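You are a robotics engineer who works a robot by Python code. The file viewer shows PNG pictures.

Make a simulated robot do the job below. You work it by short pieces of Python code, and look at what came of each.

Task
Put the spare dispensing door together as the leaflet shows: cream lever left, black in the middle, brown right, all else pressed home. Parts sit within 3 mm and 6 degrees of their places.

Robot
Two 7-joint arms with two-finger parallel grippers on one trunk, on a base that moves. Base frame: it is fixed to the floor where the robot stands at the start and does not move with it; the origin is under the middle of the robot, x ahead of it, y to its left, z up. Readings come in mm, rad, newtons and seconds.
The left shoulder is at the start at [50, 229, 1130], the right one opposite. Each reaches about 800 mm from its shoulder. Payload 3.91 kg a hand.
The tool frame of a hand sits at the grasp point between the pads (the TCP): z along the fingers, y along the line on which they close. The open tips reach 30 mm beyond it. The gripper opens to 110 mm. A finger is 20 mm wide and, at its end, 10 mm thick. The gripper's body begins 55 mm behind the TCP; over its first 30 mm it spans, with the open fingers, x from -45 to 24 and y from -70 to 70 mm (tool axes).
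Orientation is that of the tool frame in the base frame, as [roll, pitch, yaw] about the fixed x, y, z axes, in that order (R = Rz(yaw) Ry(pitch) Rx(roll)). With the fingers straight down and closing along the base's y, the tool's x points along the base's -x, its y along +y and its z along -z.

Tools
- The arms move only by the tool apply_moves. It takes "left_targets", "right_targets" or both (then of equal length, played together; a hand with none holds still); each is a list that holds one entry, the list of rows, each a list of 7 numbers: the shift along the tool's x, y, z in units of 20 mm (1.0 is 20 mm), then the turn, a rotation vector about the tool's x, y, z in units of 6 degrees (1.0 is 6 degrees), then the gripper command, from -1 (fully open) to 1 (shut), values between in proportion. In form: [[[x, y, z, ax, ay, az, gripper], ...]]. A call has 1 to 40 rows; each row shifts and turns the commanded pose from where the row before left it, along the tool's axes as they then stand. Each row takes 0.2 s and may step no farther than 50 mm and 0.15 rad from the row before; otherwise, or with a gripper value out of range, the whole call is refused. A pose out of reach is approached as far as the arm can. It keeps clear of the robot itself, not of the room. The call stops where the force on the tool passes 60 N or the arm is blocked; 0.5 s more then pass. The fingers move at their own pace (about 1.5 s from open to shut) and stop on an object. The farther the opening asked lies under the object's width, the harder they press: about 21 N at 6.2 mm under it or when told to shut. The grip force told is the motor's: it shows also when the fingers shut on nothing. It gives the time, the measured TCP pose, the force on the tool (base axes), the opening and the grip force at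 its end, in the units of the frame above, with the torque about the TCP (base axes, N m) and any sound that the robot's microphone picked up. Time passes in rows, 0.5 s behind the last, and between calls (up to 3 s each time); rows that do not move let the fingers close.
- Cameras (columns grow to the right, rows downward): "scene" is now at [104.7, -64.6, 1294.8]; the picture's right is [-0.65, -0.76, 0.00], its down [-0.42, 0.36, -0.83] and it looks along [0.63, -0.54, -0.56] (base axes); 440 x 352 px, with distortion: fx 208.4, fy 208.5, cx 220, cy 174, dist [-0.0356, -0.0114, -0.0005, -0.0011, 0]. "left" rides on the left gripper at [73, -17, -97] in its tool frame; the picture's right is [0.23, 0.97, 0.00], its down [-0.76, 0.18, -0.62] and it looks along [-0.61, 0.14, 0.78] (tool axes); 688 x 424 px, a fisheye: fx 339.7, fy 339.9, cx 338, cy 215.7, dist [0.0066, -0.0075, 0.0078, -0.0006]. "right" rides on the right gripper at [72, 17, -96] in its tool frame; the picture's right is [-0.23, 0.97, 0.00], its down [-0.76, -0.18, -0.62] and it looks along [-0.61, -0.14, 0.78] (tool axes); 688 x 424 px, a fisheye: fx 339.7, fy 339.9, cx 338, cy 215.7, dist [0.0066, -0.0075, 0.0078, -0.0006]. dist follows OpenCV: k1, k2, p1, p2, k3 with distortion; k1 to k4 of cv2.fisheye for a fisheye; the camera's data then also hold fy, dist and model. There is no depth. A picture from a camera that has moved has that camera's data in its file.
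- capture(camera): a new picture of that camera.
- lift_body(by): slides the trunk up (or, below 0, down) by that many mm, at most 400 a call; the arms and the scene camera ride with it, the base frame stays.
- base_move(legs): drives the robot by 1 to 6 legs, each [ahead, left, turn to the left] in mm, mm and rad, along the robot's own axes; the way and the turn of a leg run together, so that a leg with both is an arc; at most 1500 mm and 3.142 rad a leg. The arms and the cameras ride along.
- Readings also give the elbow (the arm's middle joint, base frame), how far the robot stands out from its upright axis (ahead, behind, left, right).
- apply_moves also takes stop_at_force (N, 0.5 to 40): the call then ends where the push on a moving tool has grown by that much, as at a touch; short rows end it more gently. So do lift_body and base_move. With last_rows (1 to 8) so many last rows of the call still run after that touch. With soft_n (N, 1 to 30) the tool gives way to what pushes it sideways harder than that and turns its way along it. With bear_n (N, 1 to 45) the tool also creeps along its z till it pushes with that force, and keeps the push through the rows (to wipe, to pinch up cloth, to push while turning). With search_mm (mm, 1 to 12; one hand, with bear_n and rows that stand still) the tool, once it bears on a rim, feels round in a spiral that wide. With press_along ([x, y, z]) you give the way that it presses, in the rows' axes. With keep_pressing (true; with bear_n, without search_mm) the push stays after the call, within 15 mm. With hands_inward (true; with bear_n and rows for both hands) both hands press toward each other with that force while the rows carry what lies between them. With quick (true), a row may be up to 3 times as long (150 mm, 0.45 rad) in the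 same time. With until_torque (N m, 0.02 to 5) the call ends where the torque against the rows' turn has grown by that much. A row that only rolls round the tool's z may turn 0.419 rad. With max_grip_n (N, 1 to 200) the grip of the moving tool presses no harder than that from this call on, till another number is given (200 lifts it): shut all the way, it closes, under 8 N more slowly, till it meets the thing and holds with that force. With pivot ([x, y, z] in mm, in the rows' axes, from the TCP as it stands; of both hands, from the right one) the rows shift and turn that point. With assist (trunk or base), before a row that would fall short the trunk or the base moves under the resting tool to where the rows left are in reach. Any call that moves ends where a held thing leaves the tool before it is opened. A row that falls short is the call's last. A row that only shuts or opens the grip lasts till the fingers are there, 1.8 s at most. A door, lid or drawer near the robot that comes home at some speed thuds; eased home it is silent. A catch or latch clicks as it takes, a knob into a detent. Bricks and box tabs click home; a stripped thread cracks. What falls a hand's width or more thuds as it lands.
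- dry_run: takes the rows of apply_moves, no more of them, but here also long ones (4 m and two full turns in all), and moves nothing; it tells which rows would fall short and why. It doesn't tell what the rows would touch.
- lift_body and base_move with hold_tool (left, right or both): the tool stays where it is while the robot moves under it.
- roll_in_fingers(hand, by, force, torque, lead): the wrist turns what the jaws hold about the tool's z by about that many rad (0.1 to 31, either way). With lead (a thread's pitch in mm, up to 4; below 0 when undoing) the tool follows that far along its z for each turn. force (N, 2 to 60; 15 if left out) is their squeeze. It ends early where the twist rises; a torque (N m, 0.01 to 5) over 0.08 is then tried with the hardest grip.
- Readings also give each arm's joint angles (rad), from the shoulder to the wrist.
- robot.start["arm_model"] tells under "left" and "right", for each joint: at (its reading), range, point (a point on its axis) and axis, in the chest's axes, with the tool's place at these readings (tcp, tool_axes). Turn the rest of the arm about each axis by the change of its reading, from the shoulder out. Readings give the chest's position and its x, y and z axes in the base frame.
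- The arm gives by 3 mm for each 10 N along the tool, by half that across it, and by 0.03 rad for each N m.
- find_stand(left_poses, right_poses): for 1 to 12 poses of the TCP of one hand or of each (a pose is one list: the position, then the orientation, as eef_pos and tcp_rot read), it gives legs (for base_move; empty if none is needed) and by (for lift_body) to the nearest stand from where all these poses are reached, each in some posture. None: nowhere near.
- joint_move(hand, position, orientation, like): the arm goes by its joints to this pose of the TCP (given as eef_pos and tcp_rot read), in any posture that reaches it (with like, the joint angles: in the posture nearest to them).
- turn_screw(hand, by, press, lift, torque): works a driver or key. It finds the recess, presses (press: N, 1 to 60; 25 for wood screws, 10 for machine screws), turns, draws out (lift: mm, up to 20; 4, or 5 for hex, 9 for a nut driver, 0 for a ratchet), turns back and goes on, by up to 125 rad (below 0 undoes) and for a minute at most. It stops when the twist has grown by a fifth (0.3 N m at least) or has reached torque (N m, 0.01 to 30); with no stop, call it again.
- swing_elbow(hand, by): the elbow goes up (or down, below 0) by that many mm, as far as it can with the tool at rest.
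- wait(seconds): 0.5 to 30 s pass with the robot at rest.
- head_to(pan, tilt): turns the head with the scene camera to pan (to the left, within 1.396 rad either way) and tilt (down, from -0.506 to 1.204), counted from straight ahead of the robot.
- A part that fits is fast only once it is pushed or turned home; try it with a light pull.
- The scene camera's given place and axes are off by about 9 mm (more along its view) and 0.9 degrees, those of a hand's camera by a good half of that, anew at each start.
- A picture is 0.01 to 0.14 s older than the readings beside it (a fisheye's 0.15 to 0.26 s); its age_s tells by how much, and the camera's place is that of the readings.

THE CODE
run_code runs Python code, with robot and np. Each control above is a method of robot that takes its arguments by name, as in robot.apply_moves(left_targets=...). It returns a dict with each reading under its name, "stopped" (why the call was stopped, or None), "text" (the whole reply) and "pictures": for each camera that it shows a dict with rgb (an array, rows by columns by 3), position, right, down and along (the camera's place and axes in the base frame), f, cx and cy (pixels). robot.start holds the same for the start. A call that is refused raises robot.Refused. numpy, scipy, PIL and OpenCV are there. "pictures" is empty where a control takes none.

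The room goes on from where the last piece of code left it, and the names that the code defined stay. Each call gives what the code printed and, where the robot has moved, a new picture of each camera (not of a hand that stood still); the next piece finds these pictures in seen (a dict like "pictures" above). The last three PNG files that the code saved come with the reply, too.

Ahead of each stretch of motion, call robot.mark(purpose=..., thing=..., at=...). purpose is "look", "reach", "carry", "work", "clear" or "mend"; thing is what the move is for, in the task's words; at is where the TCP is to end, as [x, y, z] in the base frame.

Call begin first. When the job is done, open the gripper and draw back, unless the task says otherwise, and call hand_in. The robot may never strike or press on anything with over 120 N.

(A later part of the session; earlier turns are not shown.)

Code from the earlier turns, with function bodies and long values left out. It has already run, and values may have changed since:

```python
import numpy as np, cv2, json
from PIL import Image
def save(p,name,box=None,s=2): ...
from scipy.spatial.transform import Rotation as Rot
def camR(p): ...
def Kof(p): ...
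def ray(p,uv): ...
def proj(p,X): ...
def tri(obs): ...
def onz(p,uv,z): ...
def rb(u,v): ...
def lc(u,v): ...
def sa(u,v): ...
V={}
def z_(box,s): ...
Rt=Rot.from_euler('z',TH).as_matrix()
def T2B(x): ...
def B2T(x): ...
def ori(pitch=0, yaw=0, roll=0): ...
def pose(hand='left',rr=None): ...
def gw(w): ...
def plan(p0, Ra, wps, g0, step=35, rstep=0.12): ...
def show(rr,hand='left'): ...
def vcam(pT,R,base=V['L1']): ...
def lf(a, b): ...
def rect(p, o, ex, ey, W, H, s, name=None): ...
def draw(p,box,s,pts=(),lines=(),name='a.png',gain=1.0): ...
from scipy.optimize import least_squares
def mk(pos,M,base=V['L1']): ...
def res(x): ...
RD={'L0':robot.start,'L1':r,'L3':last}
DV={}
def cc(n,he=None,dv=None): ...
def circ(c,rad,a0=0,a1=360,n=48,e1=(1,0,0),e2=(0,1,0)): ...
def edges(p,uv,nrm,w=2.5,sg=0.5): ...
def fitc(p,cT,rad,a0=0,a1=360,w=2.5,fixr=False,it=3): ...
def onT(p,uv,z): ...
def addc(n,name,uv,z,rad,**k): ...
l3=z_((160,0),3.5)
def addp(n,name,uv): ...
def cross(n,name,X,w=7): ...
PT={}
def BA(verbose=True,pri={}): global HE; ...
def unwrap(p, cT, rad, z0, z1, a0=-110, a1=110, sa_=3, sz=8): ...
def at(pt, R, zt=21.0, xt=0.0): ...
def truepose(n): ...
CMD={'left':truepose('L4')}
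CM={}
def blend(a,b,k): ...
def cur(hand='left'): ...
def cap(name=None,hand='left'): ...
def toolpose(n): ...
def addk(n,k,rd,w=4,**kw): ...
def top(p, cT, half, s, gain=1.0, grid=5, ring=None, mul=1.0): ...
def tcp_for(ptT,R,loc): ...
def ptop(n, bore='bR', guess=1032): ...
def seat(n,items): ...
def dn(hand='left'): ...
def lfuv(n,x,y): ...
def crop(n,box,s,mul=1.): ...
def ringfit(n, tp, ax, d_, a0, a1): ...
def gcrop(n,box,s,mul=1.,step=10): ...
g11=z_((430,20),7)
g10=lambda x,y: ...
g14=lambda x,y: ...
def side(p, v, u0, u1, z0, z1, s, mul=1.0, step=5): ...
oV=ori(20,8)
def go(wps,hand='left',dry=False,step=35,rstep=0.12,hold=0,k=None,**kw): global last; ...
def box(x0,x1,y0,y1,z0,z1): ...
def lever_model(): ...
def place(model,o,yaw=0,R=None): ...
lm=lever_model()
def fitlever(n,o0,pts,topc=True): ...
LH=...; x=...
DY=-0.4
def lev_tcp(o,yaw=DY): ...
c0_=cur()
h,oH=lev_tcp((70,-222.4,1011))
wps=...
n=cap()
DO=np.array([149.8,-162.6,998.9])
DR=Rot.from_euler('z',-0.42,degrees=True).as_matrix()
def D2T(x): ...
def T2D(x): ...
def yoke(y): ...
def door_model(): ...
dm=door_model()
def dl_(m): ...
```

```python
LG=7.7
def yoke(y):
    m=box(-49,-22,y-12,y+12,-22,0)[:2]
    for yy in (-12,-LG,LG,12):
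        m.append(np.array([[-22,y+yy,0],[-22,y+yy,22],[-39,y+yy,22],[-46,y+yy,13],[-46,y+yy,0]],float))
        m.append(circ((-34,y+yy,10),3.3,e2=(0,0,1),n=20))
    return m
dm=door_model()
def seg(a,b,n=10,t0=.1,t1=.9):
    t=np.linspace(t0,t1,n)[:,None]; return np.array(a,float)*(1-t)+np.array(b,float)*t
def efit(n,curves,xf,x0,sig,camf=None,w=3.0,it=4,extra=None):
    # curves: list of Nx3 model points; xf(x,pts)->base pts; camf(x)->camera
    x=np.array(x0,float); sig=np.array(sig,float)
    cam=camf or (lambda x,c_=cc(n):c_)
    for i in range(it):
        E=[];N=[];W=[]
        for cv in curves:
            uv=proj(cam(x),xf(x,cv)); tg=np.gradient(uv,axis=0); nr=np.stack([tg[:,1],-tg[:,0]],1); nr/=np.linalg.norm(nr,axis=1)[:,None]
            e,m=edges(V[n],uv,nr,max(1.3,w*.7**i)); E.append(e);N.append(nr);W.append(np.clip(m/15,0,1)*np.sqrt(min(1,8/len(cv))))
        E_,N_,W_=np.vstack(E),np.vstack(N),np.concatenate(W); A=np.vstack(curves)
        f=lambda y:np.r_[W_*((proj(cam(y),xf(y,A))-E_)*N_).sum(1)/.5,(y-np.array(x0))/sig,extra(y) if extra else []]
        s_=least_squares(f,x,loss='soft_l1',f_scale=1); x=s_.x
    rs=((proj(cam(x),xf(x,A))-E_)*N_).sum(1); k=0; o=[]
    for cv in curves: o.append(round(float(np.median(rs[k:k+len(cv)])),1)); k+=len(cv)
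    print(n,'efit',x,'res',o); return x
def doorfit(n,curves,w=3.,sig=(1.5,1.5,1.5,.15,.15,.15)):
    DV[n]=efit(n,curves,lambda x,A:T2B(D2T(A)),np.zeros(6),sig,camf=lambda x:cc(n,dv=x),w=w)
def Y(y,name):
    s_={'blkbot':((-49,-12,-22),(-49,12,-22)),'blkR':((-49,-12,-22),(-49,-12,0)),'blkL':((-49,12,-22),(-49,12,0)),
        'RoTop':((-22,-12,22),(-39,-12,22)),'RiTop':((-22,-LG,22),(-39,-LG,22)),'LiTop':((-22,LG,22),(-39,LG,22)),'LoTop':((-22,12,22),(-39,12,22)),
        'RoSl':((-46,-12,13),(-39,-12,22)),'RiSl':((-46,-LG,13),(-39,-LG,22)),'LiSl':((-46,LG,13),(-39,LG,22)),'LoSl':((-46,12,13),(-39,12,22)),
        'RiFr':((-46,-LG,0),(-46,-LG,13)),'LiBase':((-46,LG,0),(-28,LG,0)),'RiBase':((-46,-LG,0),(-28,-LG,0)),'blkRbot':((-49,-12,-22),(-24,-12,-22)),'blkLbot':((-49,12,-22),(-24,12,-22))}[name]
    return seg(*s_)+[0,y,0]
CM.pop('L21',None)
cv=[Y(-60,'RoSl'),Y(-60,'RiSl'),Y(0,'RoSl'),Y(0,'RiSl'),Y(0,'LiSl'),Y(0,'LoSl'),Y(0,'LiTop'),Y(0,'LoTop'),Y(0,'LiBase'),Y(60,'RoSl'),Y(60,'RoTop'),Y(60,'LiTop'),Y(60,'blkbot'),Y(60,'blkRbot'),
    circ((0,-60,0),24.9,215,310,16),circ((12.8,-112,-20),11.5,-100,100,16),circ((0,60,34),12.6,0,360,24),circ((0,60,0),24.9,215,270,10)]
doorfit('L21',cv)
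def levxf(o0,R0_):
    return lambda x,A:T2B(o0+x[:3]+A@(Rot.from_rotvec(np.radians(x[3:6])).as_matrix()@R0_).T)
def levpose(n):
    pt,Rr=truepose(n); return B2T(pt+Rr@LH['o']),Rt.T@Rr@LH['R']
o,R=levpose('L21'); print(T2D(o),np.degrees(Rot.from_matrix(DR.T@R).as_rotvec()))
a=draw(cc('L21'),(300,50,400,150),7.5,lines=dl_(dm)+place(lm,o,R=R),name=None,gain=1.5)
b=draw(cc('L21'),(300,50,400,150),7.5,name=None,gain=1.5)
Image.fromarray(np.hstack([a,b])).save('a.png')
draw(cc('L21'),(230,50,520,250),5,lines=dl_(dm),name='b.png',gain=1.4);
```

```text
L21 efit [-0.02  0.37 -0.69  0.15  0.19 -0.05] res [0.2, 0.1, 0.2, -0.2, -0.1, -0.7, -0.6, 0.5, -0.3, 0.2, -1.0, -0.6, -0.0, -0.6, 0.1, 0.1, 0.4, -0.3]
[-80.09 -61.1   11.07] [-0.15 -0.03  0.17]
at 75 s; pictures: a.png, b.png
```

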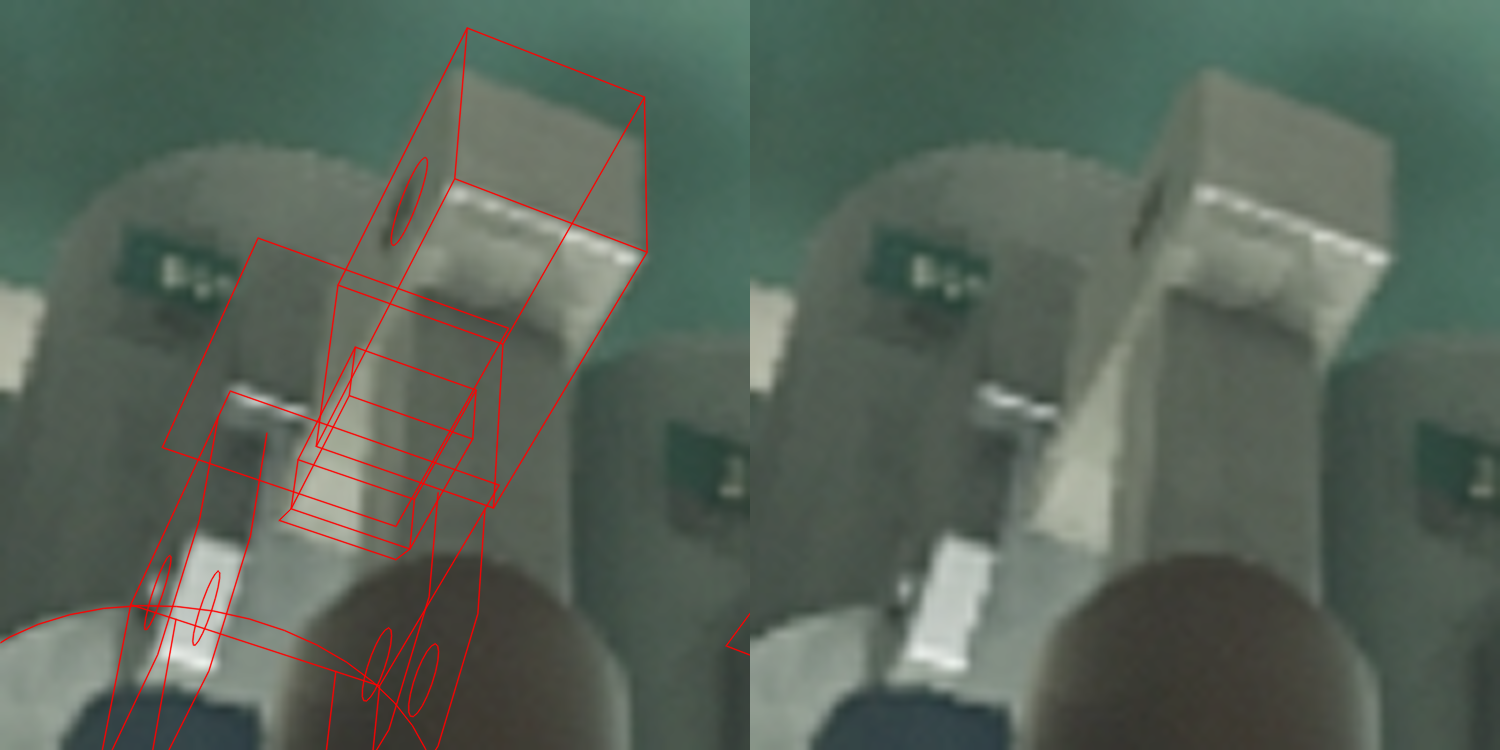

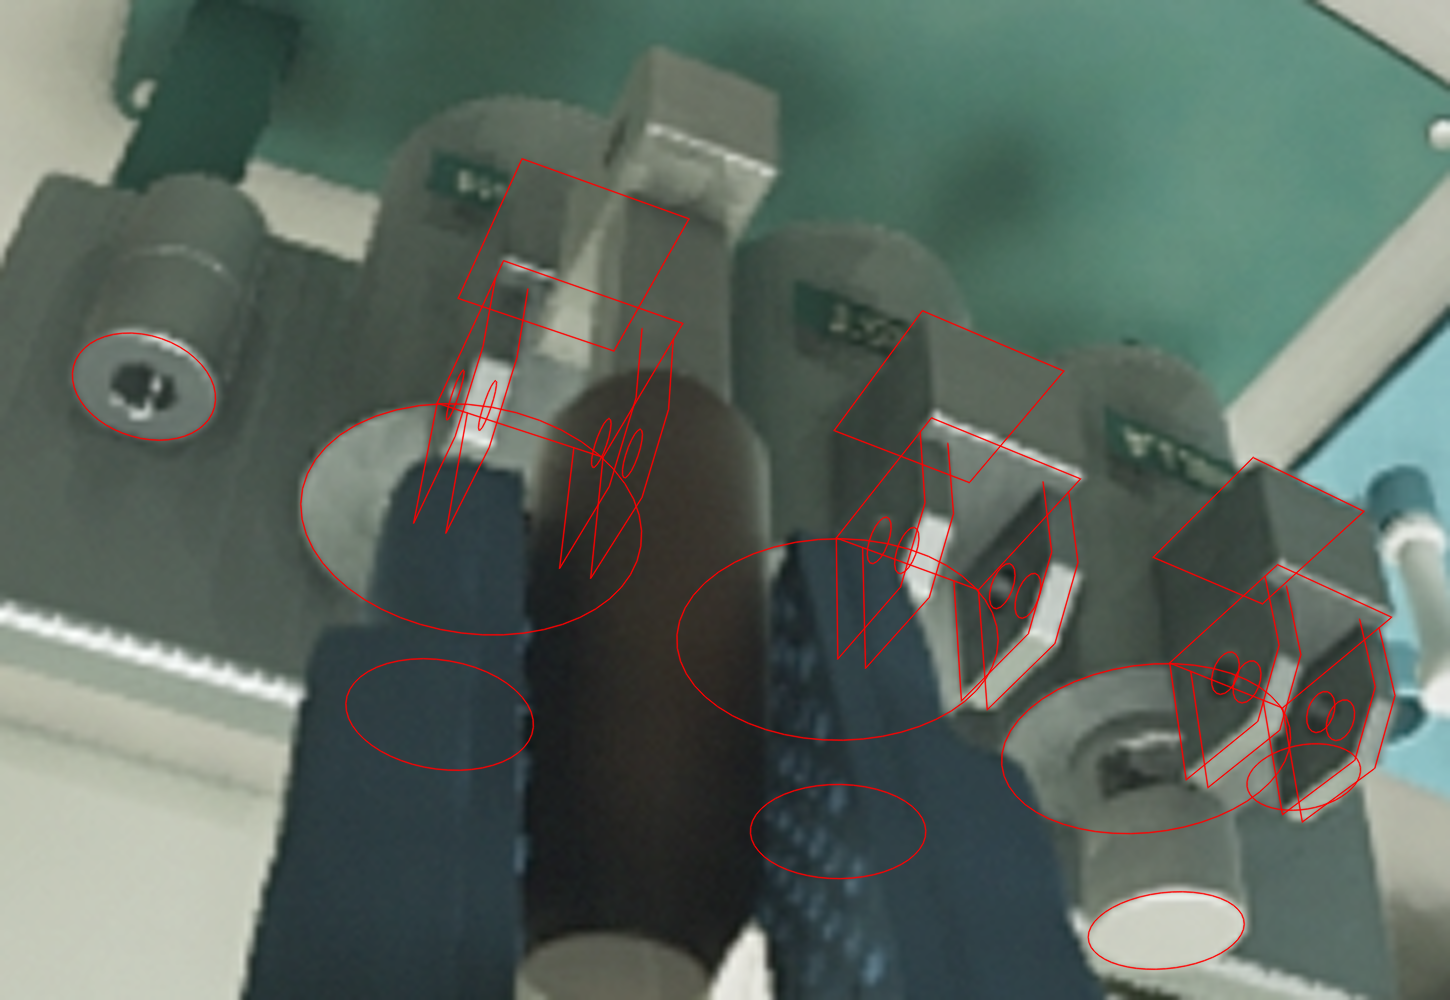

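```python
X,e=tri([(cc('L3'),(453.5,22.7)),(cc('L20'),(355.2,49.8)),(cc('L19'),l3(672,32))]); print(B2T(X),e)
X,e=tri([(cc('L11'),g11(527,62)),(cc('L10'),g10(1147,47))]); print(B2T(X),e)
for z in (822,824,826,828): print(z,onT(cc('L11'),g11(199,100),z),onT(cc('L11'),g11(527,62),z),onT(cc('L3'),(439,51),z),onT(cc('L20'),(355.2,49.8),z),onT(cc('L3'),(453.5,22.7),z))
V['R2']=robot.capture(camera='right')['pictures']['right']; V['S3']=robot.capture(camera='scene')['pictures']['scene']
print(proj(V['R2'],T2B(o)))
Image.fromarray(np.hstack([gcrop('R2',(590,50,688,170),7,1.2),gcrop('S3',(265,140,355,260),7,1.4)])).save('a.png')
Image.fromarray(np.hstack([gcrop('L20',(210,5,285,85),10,1.2),gcrop('L20',(90,0,165,80),10,1.2)])).save('b.png')
```

```text
[174.74 231.92 830.72] [array([0.7, 0.7]), array([-0.7, -0.5]), array([-0.3, -0.5])]
[174.18  92.86 824.17] [array([-0.5, -0.2]), array([0.5, 0.1])]
822 [203.31  93.81 822.  ] [173.13  93.98 822.  ] [205.35 233.97 822.  ] [179.72 233.9  822.  ] [175.43 234.17 822.  ]
824 [203.67  92.9  824.  ] [173.8   93.07 824.  ] [204.92 233.27 824.  ] [178.61 233.55 824.  ] [175.2  233.47 824.  ]
826 [204.03  92.   826.  ] [174.46  92.16 826.  ] [204.49 232.57 826.  ] [177.49 233.2  826.  ] [174.97 232.76 826.  ]
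828 [204.38  91.09 828.  ] [175.13  91.25 828.  ] [204.06 231.86 828.  ] [176.38 232.84 828.  ] [174.75 232.06 828.  ]
[665.62  94.85]
at 75 s; pictures: a.png, b.png
```

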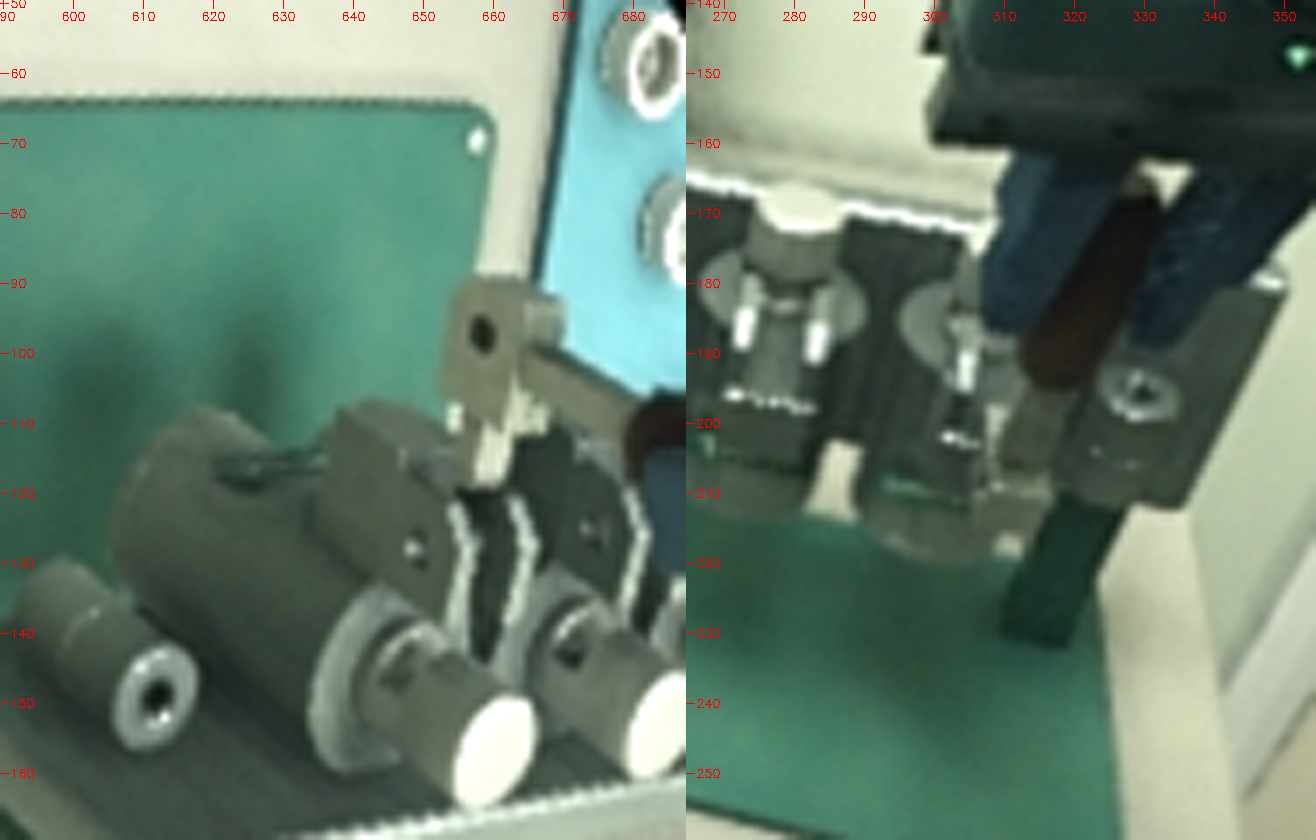

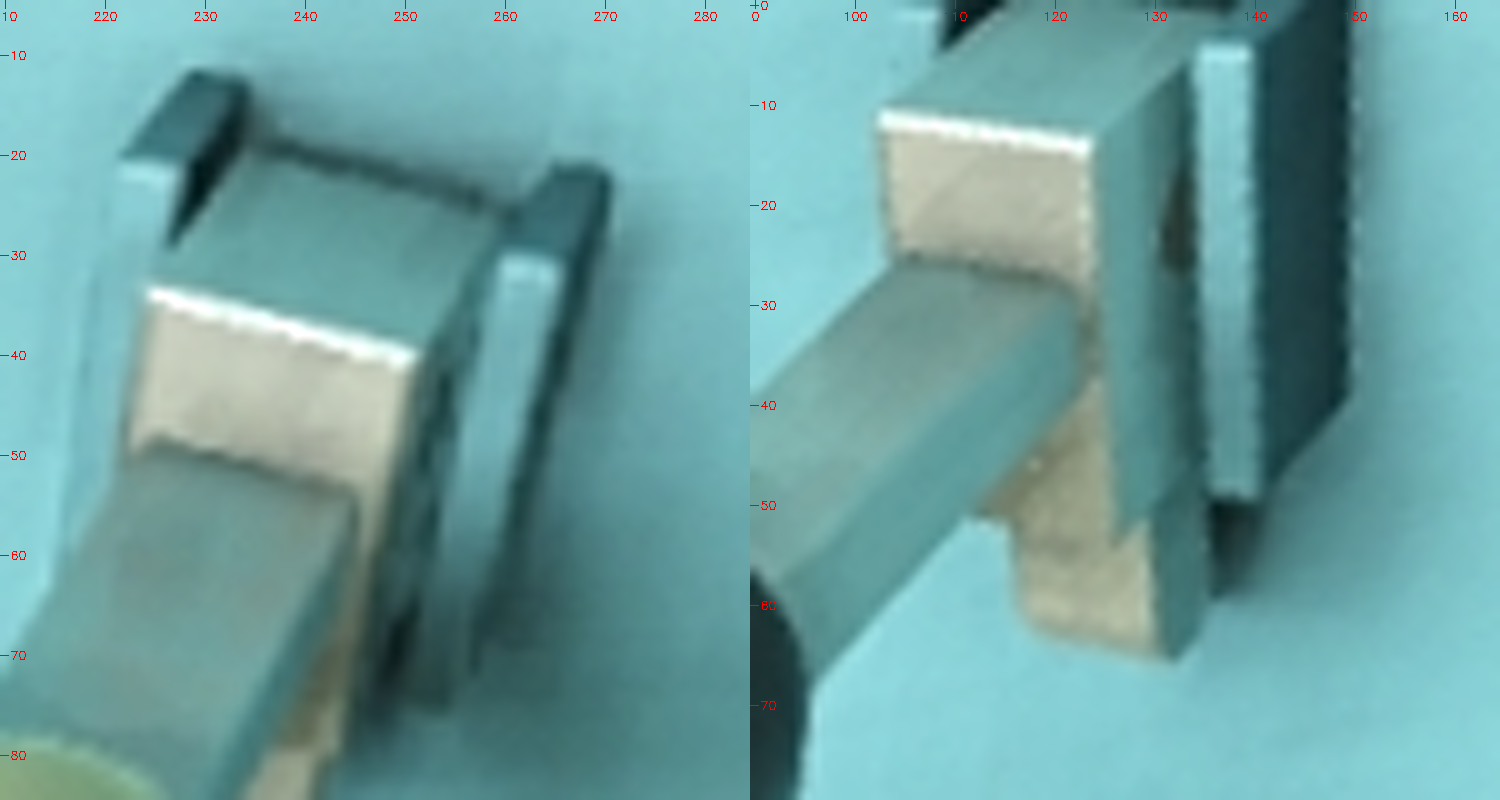

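```python
def lever_model():
    return box(-9.2,16.4,-7,7,-7,9.6)+box(16.4,29,-5,5,-3,3)+[np.array([[29,-5,3],[32.3,-5,1],[32.3,5,1],[29,5,3]],float)]+[circ((0,-7,0),3.4,e2=(0,0,1))]
lm=lever_model()
pt,Rr=truepose('L21'); LH['o']=LH['o']+Rr.T@Rt@np.array([0.3,-0.35,0])
CMD['left']=blend(CMD['left'],truepose('L21'),1.0)
o,R=levpose('L21'); off=cur()-o; print(T2D(o),off)
tgt=lambda x,y,z:D2T((x,y,z))+off
robot.mark(purpose="carry",thing="brown lever into the right yoke",at=T2B(tgt(-34,-60,10)).round().tolist())
rr=go([(tgt(-74,-60,11.5),None,None,6),(tgt(-65,-60,11.5),None,None,4.5)],hold=1,k=0)
n=cap(); CM.pop(n,None)
cv=[Y(-60,'RoSl'),Y(-60,'RiSl'),Y(0,'RoSl'),Y(0,'RiSl'),Y(0,'LiSl'),Y(0,'LoSl'),Y(0,'LiTop'),Y(0,'LoTop'),Y(0,'LiBase'),Y(60,'RoSl'),Y(60,'RoTop'),Y(60,'LiTop'),Y(60,'blkbot'),Y(60,'blkRbot'),
    circ((0,-60,0),24.9,215,310,16),circ((12.8,-112,-20),11.5,-100,100,16),circ((0,60,34),12.6,0,360,24),circ((0,60,0),24.9,215,270,10)]
doorfit(n,cv)
def levshow(n,bx=(315,45,415,145)):
    o,R=levpose(n); print('lever D',T2D(o),np.degrees(Rot.from_matrix(DR.T@R).as_rotvec()))
    a=draw(cc(n),bx,7.5,lines=dl_(dm)+place(lm,o,R=R),name=None,gain=1.5); b=draw(cc(n),bx,7.5,name=None,gain=1.5)
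    Image.fromarray(np.hstack([a,b])).save('a.png')
levshow(n)
```

```text
[-79.79 -61.45  11.07] [-5.75 -0.28 87.23]
t 76.0 stop: None | T [  79.73 -222.52 1098.1 ] z [0.352, 0.03, -0.936] y [-0.14, 0.99, -0.021] | F(T) [-0.3  -0.05 -1.3 ] M [0.03 0.03 0.03] w 21.3 gf 21.0
   > left joints allow a turn about the tool's z of: [1.396, -4.887]
   err [ 1.12 -0.12  0.47] [-0.13 -0.28 -0.02] q [2.131, 0.068, -1.696, 1.611, -1.375, 1.478, -1.494] 4 rows
L22 tool [  79.53 -222.52 1097.97] cmd [  78.61 -222.4  1097.63]
L22 efit [-3.23  2.03  0.41  0.08  0.15 -0.13] res [0.3, -0.0, 0.3, -0.2, -0.0, -0.7, -0.6, 0.6, -0.4, 0.2, -0.9, -0.5, 0.0, -0.7, 0.1, 0.1, 0.2, -0.3]
lever D [-66.66 -58.98  12.6 ] [-0.24 -0.06  0.06]
at 76 s; pictures: scene, left, a.png
```

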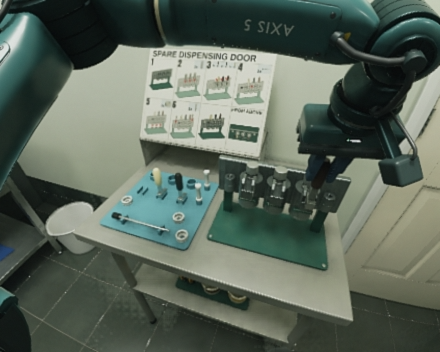

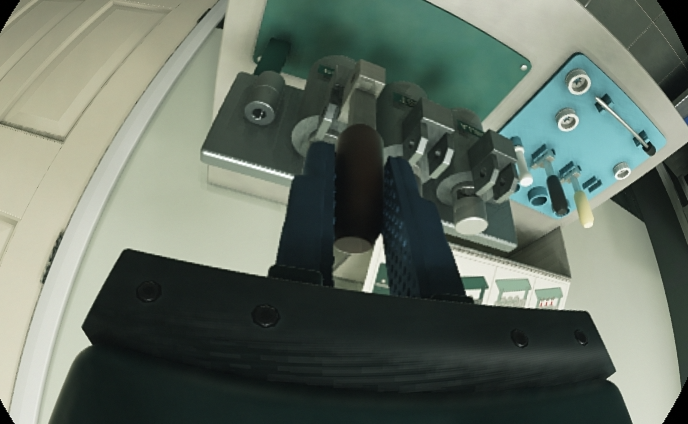

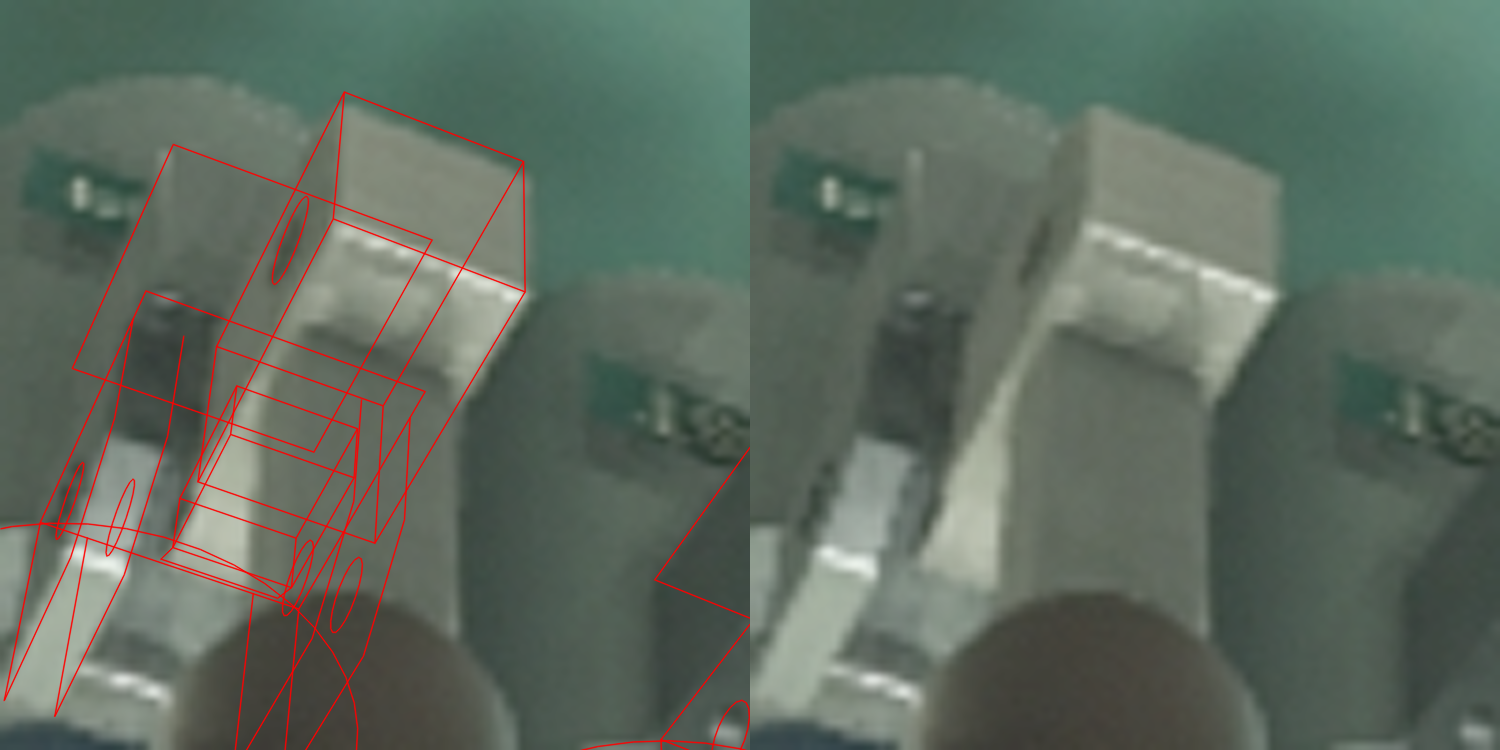

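```python
def farc(ks):
    out=[]
    for k in ks:
        rd={'cap':15.65,'plu':8.9,'cre':7.25,'bla':7.0,'scr':2.5}[k[:3]]
        out.append(T2D(circ(PT[k],rd,0,345,16)))
    return out
p2=robot.capture(camera='left')['pictures']['left']; print(np.abs(p2['rgb'].astype(float)-V['L22']['rgb']).mean(),p2['position']-V['L22']['position'])
for n in ('L21','L22'):
    doorfit(n,cv+farc(['cap1','cap2','cap3','plugF','scrFL']),w=4,sig=(3,3,3,.2,.2,.2)); o,R=levpose(n); print(T2D(o),B2T(truepose(n)[0]),RD[n]['chest position'],RD[n]['robot x, y, heading'])
draw(cc('L22'),(230,40,660,250),3.5,lines=dl_(dm+farc(['cap1','cap2','cap3','plugF','scrFL'])),name='b.png',gain=1.4);
```

```text
8.477509781336844 [0. 0. 0.]
L21 efit [-0.36  0.49 -0.96  0.12  0.01 -0.1 ] res [0.2, -0.0, 0.2, -0.2, -0.2, -0.7, -0.6, 0.5, -0.2, 0.2, -1.0, -0.6, 0.1, -0.6, 0.2, 0.1, 0.4, -0.3, -0.0, 0.0, -0.1, 0.3, 0.4]
[-79.86 -61.39  10.82] [  63.45 -223.69 1096.93] [44.0, -639.2, 1131.1] [44.5, -639.6, -0.168]
L22 efit [-3.47  2.18  0.25  0.04  0.02 -0.18] res [0.2, 0.1, 0.4, -0.2, -0.1, -0.7, -0.7, 0.6, -0.3, 0.2, -0.9, -0.6, 0.1, -0.6, 0.1, 0.1, 0.2, -0.3, 0.0, 0.1, 0.1, 0.3, 0.5]
[-66.71 -58.92  12.45] [  76.66 -221.12 1098.57] [44.1, -639.5, 1131.1] [44.5, -639.6, -0.168]
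at 76 s; pictures: b.png
```

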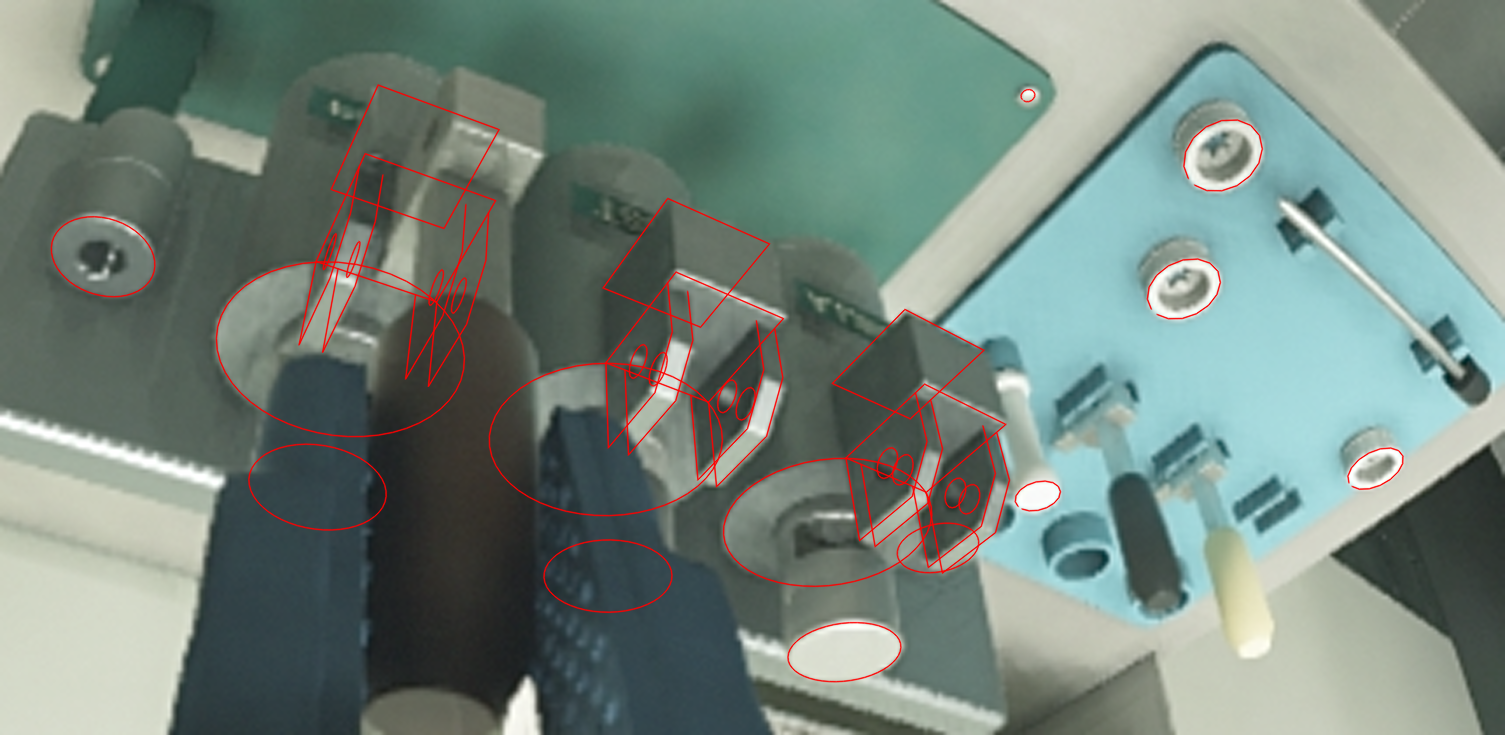

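```python
LC=[seg((-9.2,7,-6),(-9.2,7,9)),seg((-9.2,7,9.6),(-2,7,9.6)),seg((-9.2,-7,9.6),(12,-7,9.6)),seg((-9.2,-7,-7),(-9.2,7,-7)),seg((32.3,-5,1),(32.3,1,1)),seg((23,-5,3),(31,-5,2))]
def levfit(n,sig=(1.5,1.5,.05,.01,.01,1.5),upd=True):
    o,R=levpose(n); x=efit(n,LC,levxf(o,R),np.zeros(6),sig,w=2.5)
    o2=o+x[:3]; R2=Rot.from_rotvec(np.radians(x[3:6])).as_matrix()@R
    if upd:
        pt,Rr=truepose(n); LH['o']=Rr.T@(T2B(o2)-pt); LH['R']=Rr.T@Rt@R2
    print('->',T2D(o2),np.degrees(Rot.from_matrix(DR.T@R2).as_rotvec()))
for n in ('L20','L21'): levfit(n,upd=False)
levfit('L22'); levshow('L22')
```

```text
L20 efit [ 0.52  0.45 -0.01  0.    0.   -0.33] res [-0.6, 0.1, 0.3, 0.9, -0.3, -0.1]
-> [  35.81  406.91 -162.65] [ 0.95  0.21 -0.56]
L21 efit [ 0.71  0.34 -0.01  0.    0.   -0.14] res [-0.4, 0.1, 0.3, 0.5, -0.3, -0.1]
-> [-79.15 -61.05  10.81] [-0.14 -0.22 -0.03]
L22 efit [ 0.71  0.32 -0.01  0.    0.   -0.3 ] res [-0.5, 0.1, 0.3, 0.5, -0.4, -0.1]
-> [-66.01 -58.59  12.45] [-0.26 -0.2  -0.28]
lever D [-66.01 -58.6   12.44] [-0.26 -0.2  -0.28]
at 76 s; pictures: a.png
```

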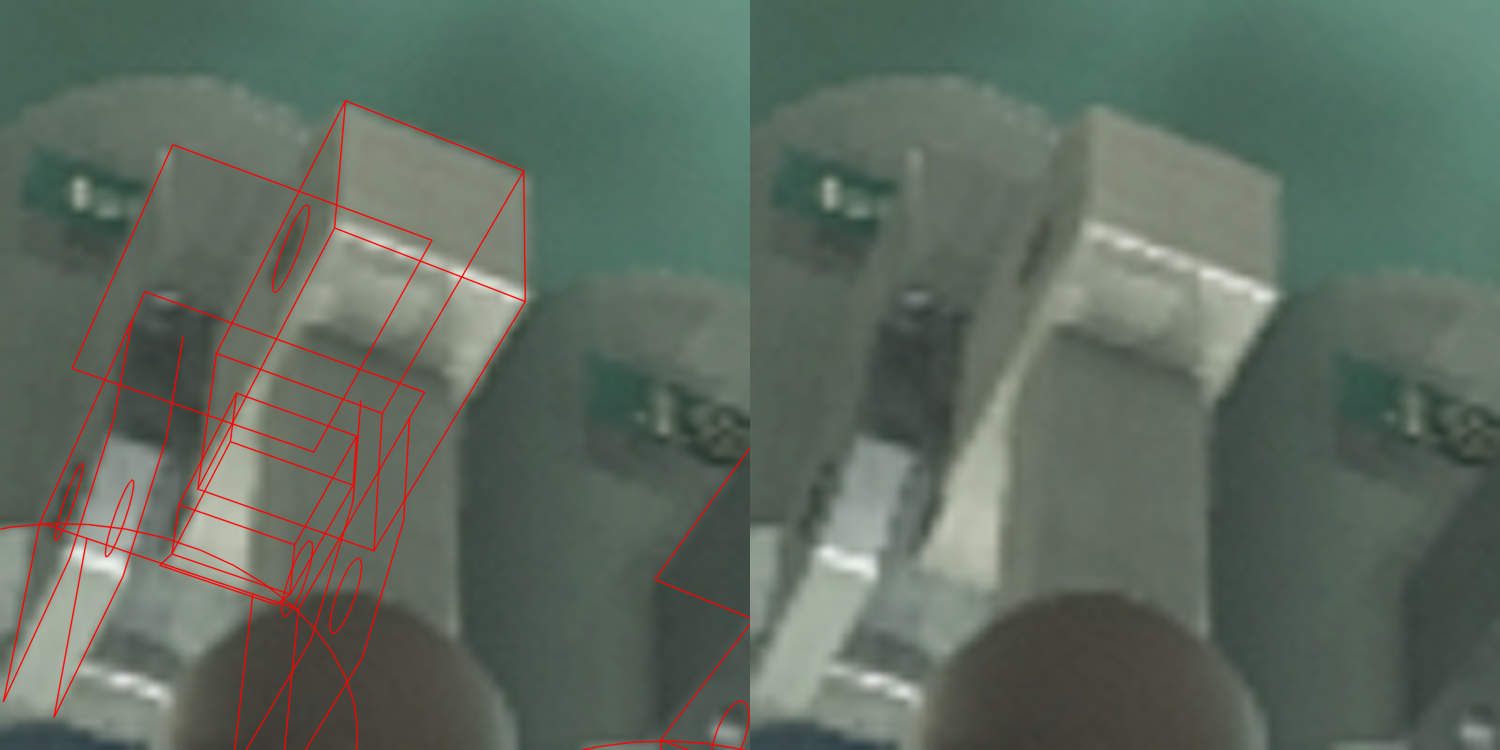

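```python
c0_=cur(); rel=lambda x,y,z:c0_+DR@np.array([x,y,z],float)
rr=go([(rel(2.2,-1.45,-1.3),None,None,1.5),(rel(7,-1.45,-1.3),None,None,1.7),(rel(18,-1.45,-1.3),None,None,4)],stop_at_force=4,k=0)
n=cap(); CM.pop(n,None)
FAR=farc(['cap1','cap2','cap3','scrFL'])
doorfit(n,cv+FAR,w=5,sig=(3,3,3,.2,.2,.2)); levshow(n); levfit(n,upd=False)
```

```text
t 78.0 stop: None | T [  97.45 -223.87 1098.1 ] z [0.351, 0.03, -0.936] y [-0.141, 0.99, -0.021] | F(T) [-0.11  0.59 -0.6 ] M [-0.02  0.02 -0.01] w 21.3 gf 21.0
   > left joints allow a turn about the tool's z of: [1.396, -4.887]
   err [0.86 0.12 1.77] [-0.14 -0.23  0.04] q [2.11, 0.054, -1.709, 1.543, -1.388, 1.477, -1.55] 8 rows
L23 tool [  97.67 -223.78 1096.94] cmd [  96.6  -223.99 1096.33]
L23 efit [-2.89  1.04  0.94  0.22 -0.08 -0.08] res [1.2, -1.4, 0.6, -0.1, -0.0, -0.7, -0.7, 0.5, -0.3, 0.1, -1.0, -0.6, -0.2, -0.6, 0.2, 0.1, 0.3, -0.4, -0.1, -0.1, -0.1, 0.5]
lever D [-46.88 -60.02  12.38] [-0.02 -0.24 -0.16]
L23 efit [-0.05  0.05 -0.01  0.    0.    0.84] res [-0.7, 0.1, 0.5, 0.6, -0.4, -0.1]
-> [-46.93 -59.97  12.37] [-0.02 -0.23  0.68]
at 78 s; pictures: scene, left, a.png
```

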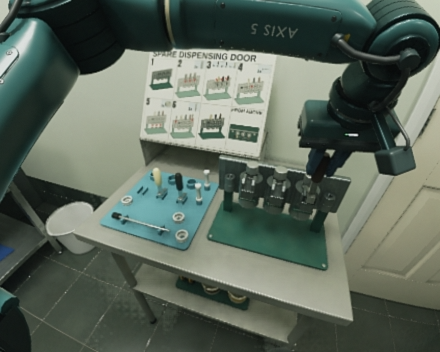

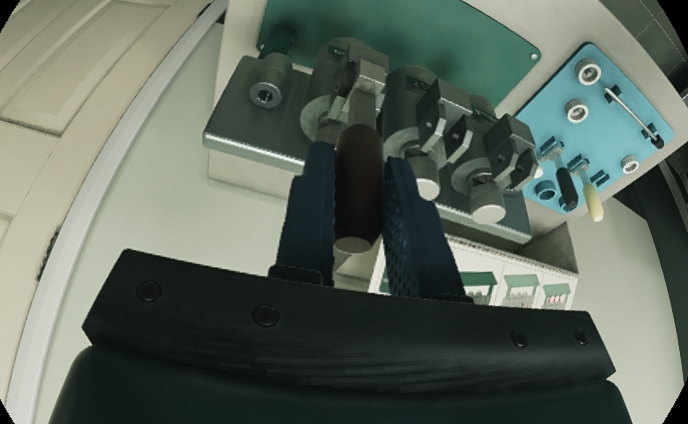

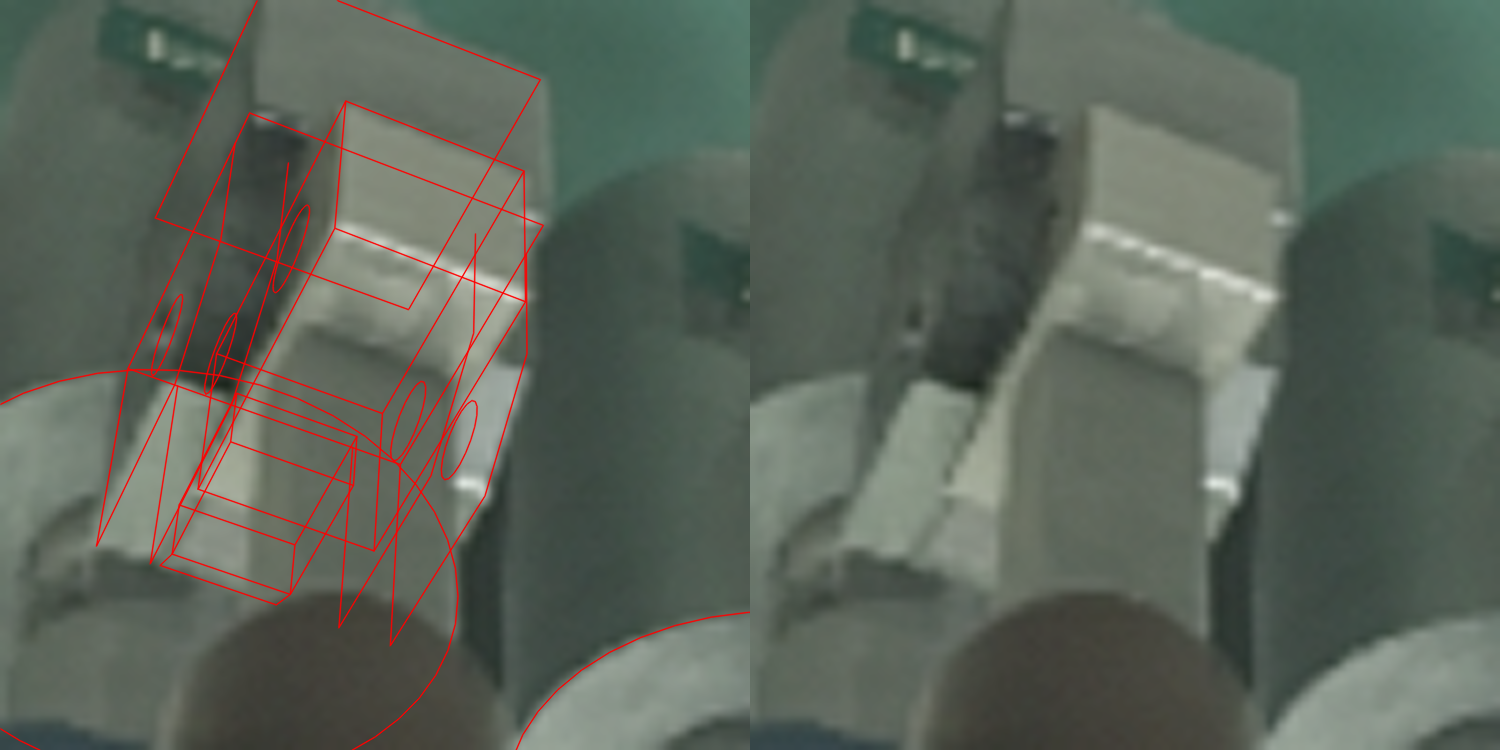

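```python
c0_=cur()
rr=go([(rel(0,0,-4),None,None,0.8)],stop_at_force=3,k=0)
n=cap(); CM.pop(n,None)
cv=[Y(-60,'RoTop'),Y(-60,'LoSl'),Y(-60,'blkL'),Y(-60,'blkbot'),Y(0,'RoSl'),Y(0,'RiSl'),Y(0,'LiSl'),Y(0,'LoSl'),Y(0,'LiTop'),Y(0,'LoTop'),Y(0,'LiBase'),Y(60,'RoSl'),Y(60,'RoTop'),Y(60,'blkbot'),Y(60,'blkRbot'),
    circ((0,-60,0),24.9,215,310,16),circ((12.8,-112,-20),11.5,-100,100,16),circ((0,60,34),12.6,0,360,24),circ((0,60,0),24.9,215,270,10)]
doorfit(n,cv+FAR,w=5,sig=(3,3,3,.2,.2,.2)); levshow(n); levfit(n,upd=False)
```

```text
t 79.7 stop: stopped in row 5 (left hand): the force on the tool changed by as much as was asked; the commanded pose now lies on the row's line, as far along as the tool got | T [  98.21 -223.53 1096.9 ] z [0.353, 0.03, -0.935] y [-0.141, 0.99, -0.021] | F(T) [0.56 0.81 0.3 ] M [ 0.03 -0.    0.  ] w 21.3 gf 21.2
   > left joints allow a turn about the tool's z of: [1.396, -4.887]
   > stopped in row 5 (left hand): the force on the tool changed by as much as was asked; the commanded pose now lies on the row's line, as far along as the tool got
   err [1.61 0.46 4.57] [-0.12 -0.34  0.04] q [2.108, 0.056, -1.71, 1.548, -1.393, 1.473, -1.545] 5 rows
L24 tool [  98.36 -223.64 1096.55] cmd [  98.21 -223.53 1096.9 ]
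L24 efit [-0.41  1.21 -0.74 -0.03 -0.01 -0.06] res [-1.3, -0.6, -0.9, -0.3, 0.5, -0.0, 0.1, -0.6, -0.8, 0.5, -0.2, 0.5, -1.1, 0.0, -0.5, 0.1, 0.4, 0.2, -0.3, 0.0, 0.0, -0.2, 0.8]
lever D [-44.54 -59.94   9.36] [-0.26 -0.35 -0.11]
L24 efit [-0.01 -0.09 -0.01  0.    0.   -0.07] res [-0.4, 0.1, 0.3, 0.5, -0.4, -0.1]
-> [-44.55 -60.03   9.36] [-0.26 -0.35 -0.19]
at 80 s; pictures: scene, a.png
```

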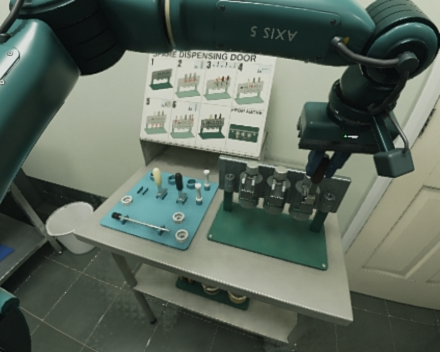

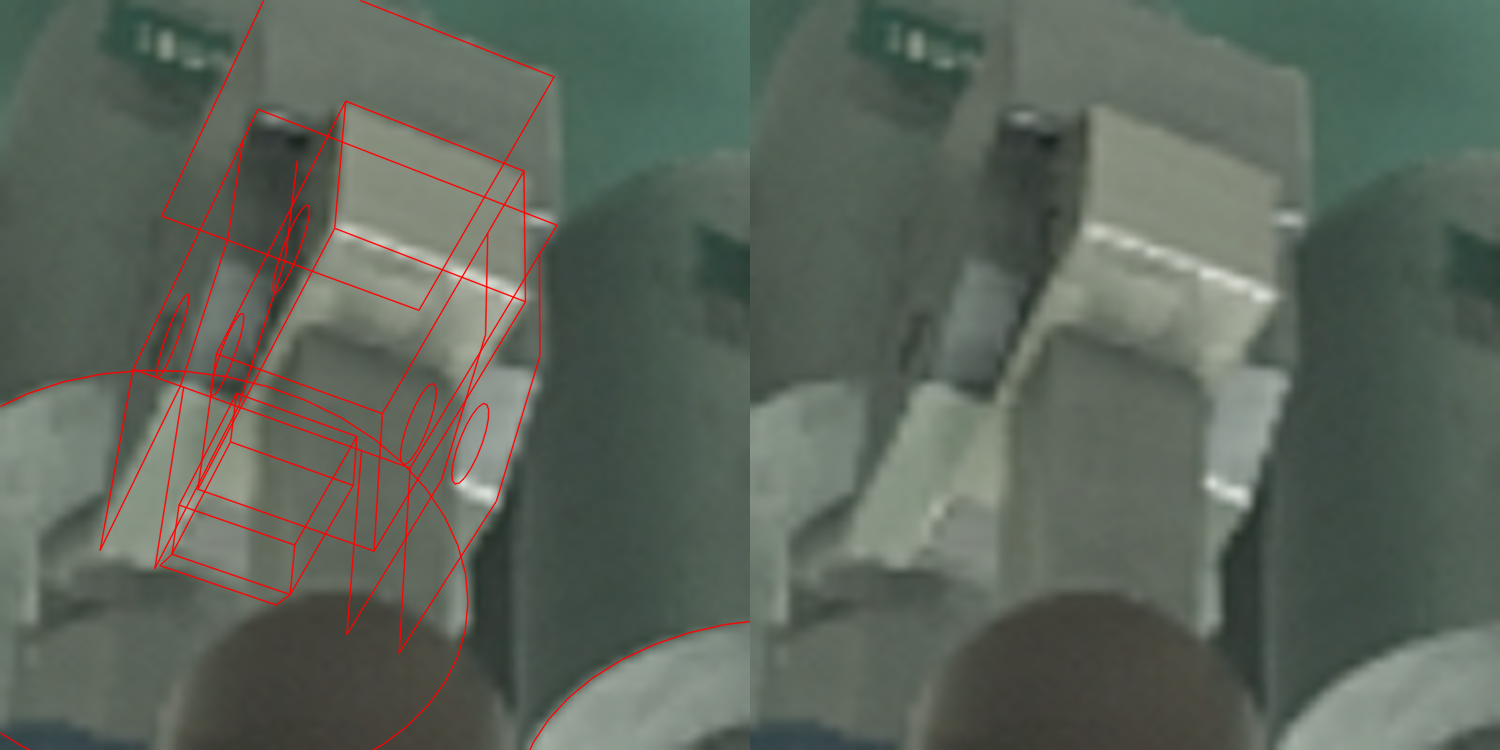

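```python
c0_=cur()
robot.mark(purpose="work",thing="slide the brown lever's toe into the slot",at=T2B(rel(10.5,0,0)).round().tolist())
rr=go([(rel(7,0,0),None,None,2.4),(rel(12.5,0,0),None,None,1.1)],stop_at_force=2.5,k=0)
n=cap(); CM.pop(n,None)
doorfit(n,cv+FAR,w=5,sig=(3,3,3,.2,.2,.2)); levshow(n,(315,30,415,130)); levfit(n,upd=False)
```

```text
t 80.9 stop: stopped in row 3 (left hand): the force on the tool changed by as much as was asked; the commanded pose now lies on the row's line, as far along as the tool got | T [  99.73 -224.67 1096.  ] z [0.353, 0.03, -0.935] y [-0.141, 0.99, -0.021] | F(T) [ 0.38 -0.44  0.3 ] M [ 0.04 -0.01  0.05] w 21.3 gf 21.2
   > left joints allow a turn about the tool's z of: [1.396, -4.887]
   > stopped in row 3 (left hand): the force on the tool changed by as much as was asked; the commanded pose now lies on the row's line, as far along as the tool got
   err [-10.97  -1.05  -0.9 ] [-0.12 -0.34  0.04] q [2.105, 0.054, -1.712, 1.539, -1.395, 1.473, -1.552] 8 rows
L25 tool [ 100.05 -224.34 1096.05] cmd [  99.73 -224.67 1096.  ]
L25 efit [ 0.27  1.54 -0.79 -0.02 -0.03 -0.05] res [-1.1, -0.7, -0.8, -0.4, 0.6, 0.0, 0.1, -0.5, -0.8, 0.4, -0.2, 0.4, -1.1, -0.0, -0.6, -0.1, 0.2, 0.2, -0.4, -0.1, -0.0, -0.2, 0.9]
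lever D [-42.08 -59.71   9.2 ] [-0.26 -0.34 -0.13]
L25 efit [ 0.04 -0.16 -0.01  0.    0.   -0.48] res [-0.5, 0.6, 0.1, 0.4, -0.2, 0.0]
-> [-42.04 -59.86   9.19] [-0.26 -0.34 -0.6 ]
at 81 s; pictures: scene, a.png
```

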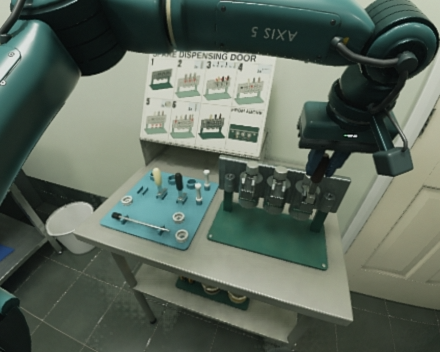

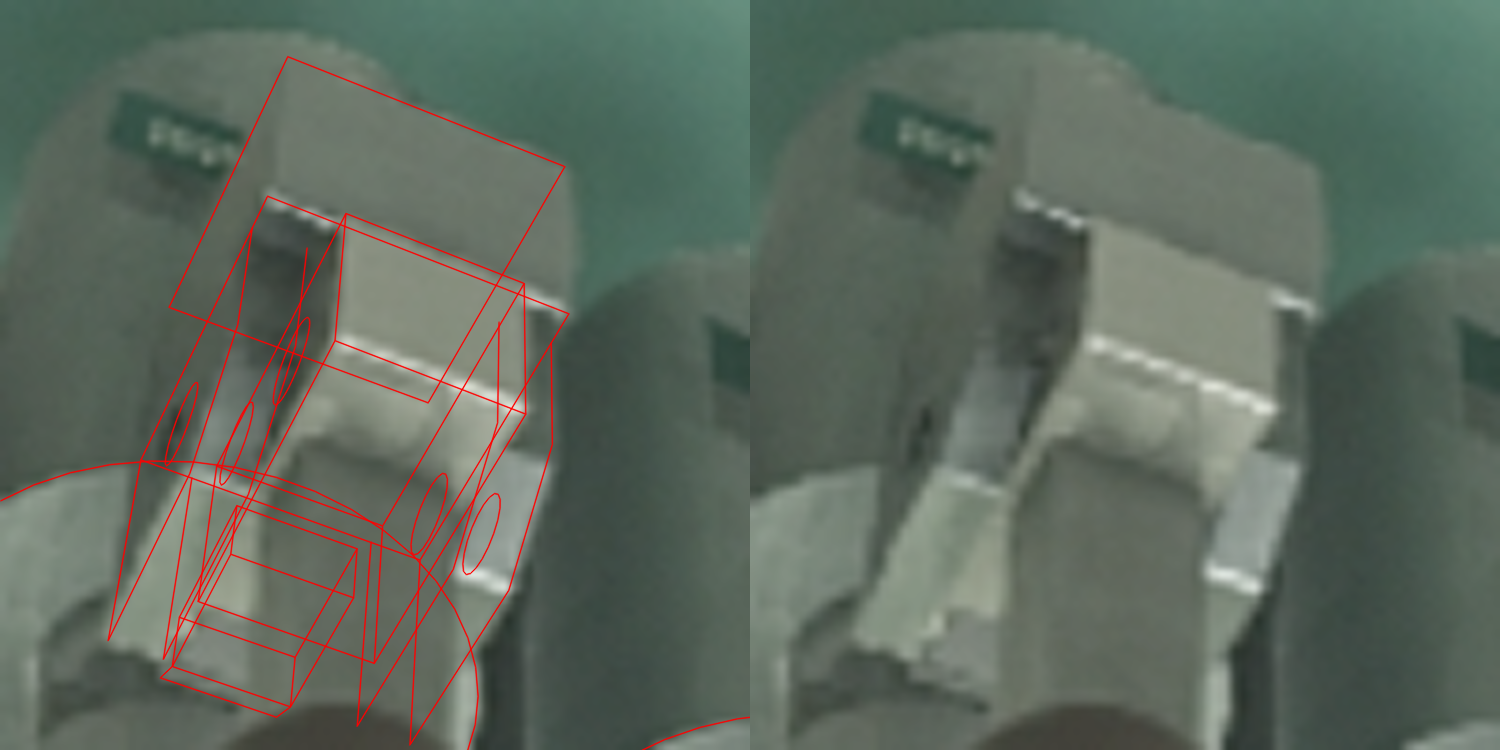

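```python
c0_=cur()
rr=go([(rel(1,0,0.8),None,None,1.5),(rel(6,0,0.8),None,None,1.7),(rel(10,0,0.8),None,None,1.0)],stop_at_force=3,k=0)
n=cap(); CM.pop(n,None)
doorfit(n,cv+FAR,w=5,sig=(3,3,3,.2,.2,.2)); levshow(n,(315,30,415,130)); levfit(n,upd=False)
```

```text
t 82.7 stop: None | T [ 110.22 -225.31 1095.  ] z [0.349, 0.036, -0.936] y [-0.14, 0.99, -0.015] | F(T) [-0.66  0.29 -1.7 ] M [0.12 0.03 0.03] w 21.3 gf 20.9
   > left joints allow a turn about the tool's z of: [1.396, -4.887]
   err [ 0.48 -0.56 -1.8 ] [ 0.23 -0.11  0.01] q [2.094, 0.045, -1.716, 1.497, -1.398, 1.478, -1.585] 8 rows
L26 tool [ 110.25 -224.69 1096.54] cmd [ 109.73 -224.75 1096.8 ]
L26 efit [-0.57  2.11 -0.6  -0.28 -0.15  0.  ] res [-1.3, -0.7, -1.1, -0.1, 0.6, 0.1, 0.1, -0.3, -0.9, 0.4, -0.2, 0.4, -1.2, -0.1, -0.6, -0.1, 0.3, 0.3, -0.6, -0.1, -0.0, -0.2, 0.4]
lever D [-32.61 -59.81   9.58] [-0.23 -0.35 -0.08]
L26 efit [ 0.22  0.02 -0.    0.   -0.   -0.02] res [-0.7, 0.4, -0.2, 0.2, 0.4, 0.6]
-> [-32.39 -59.79   9.58] [-0.23 -0.35 -0.1 ]
at 83 s; pictures: scene, left, a.png
```

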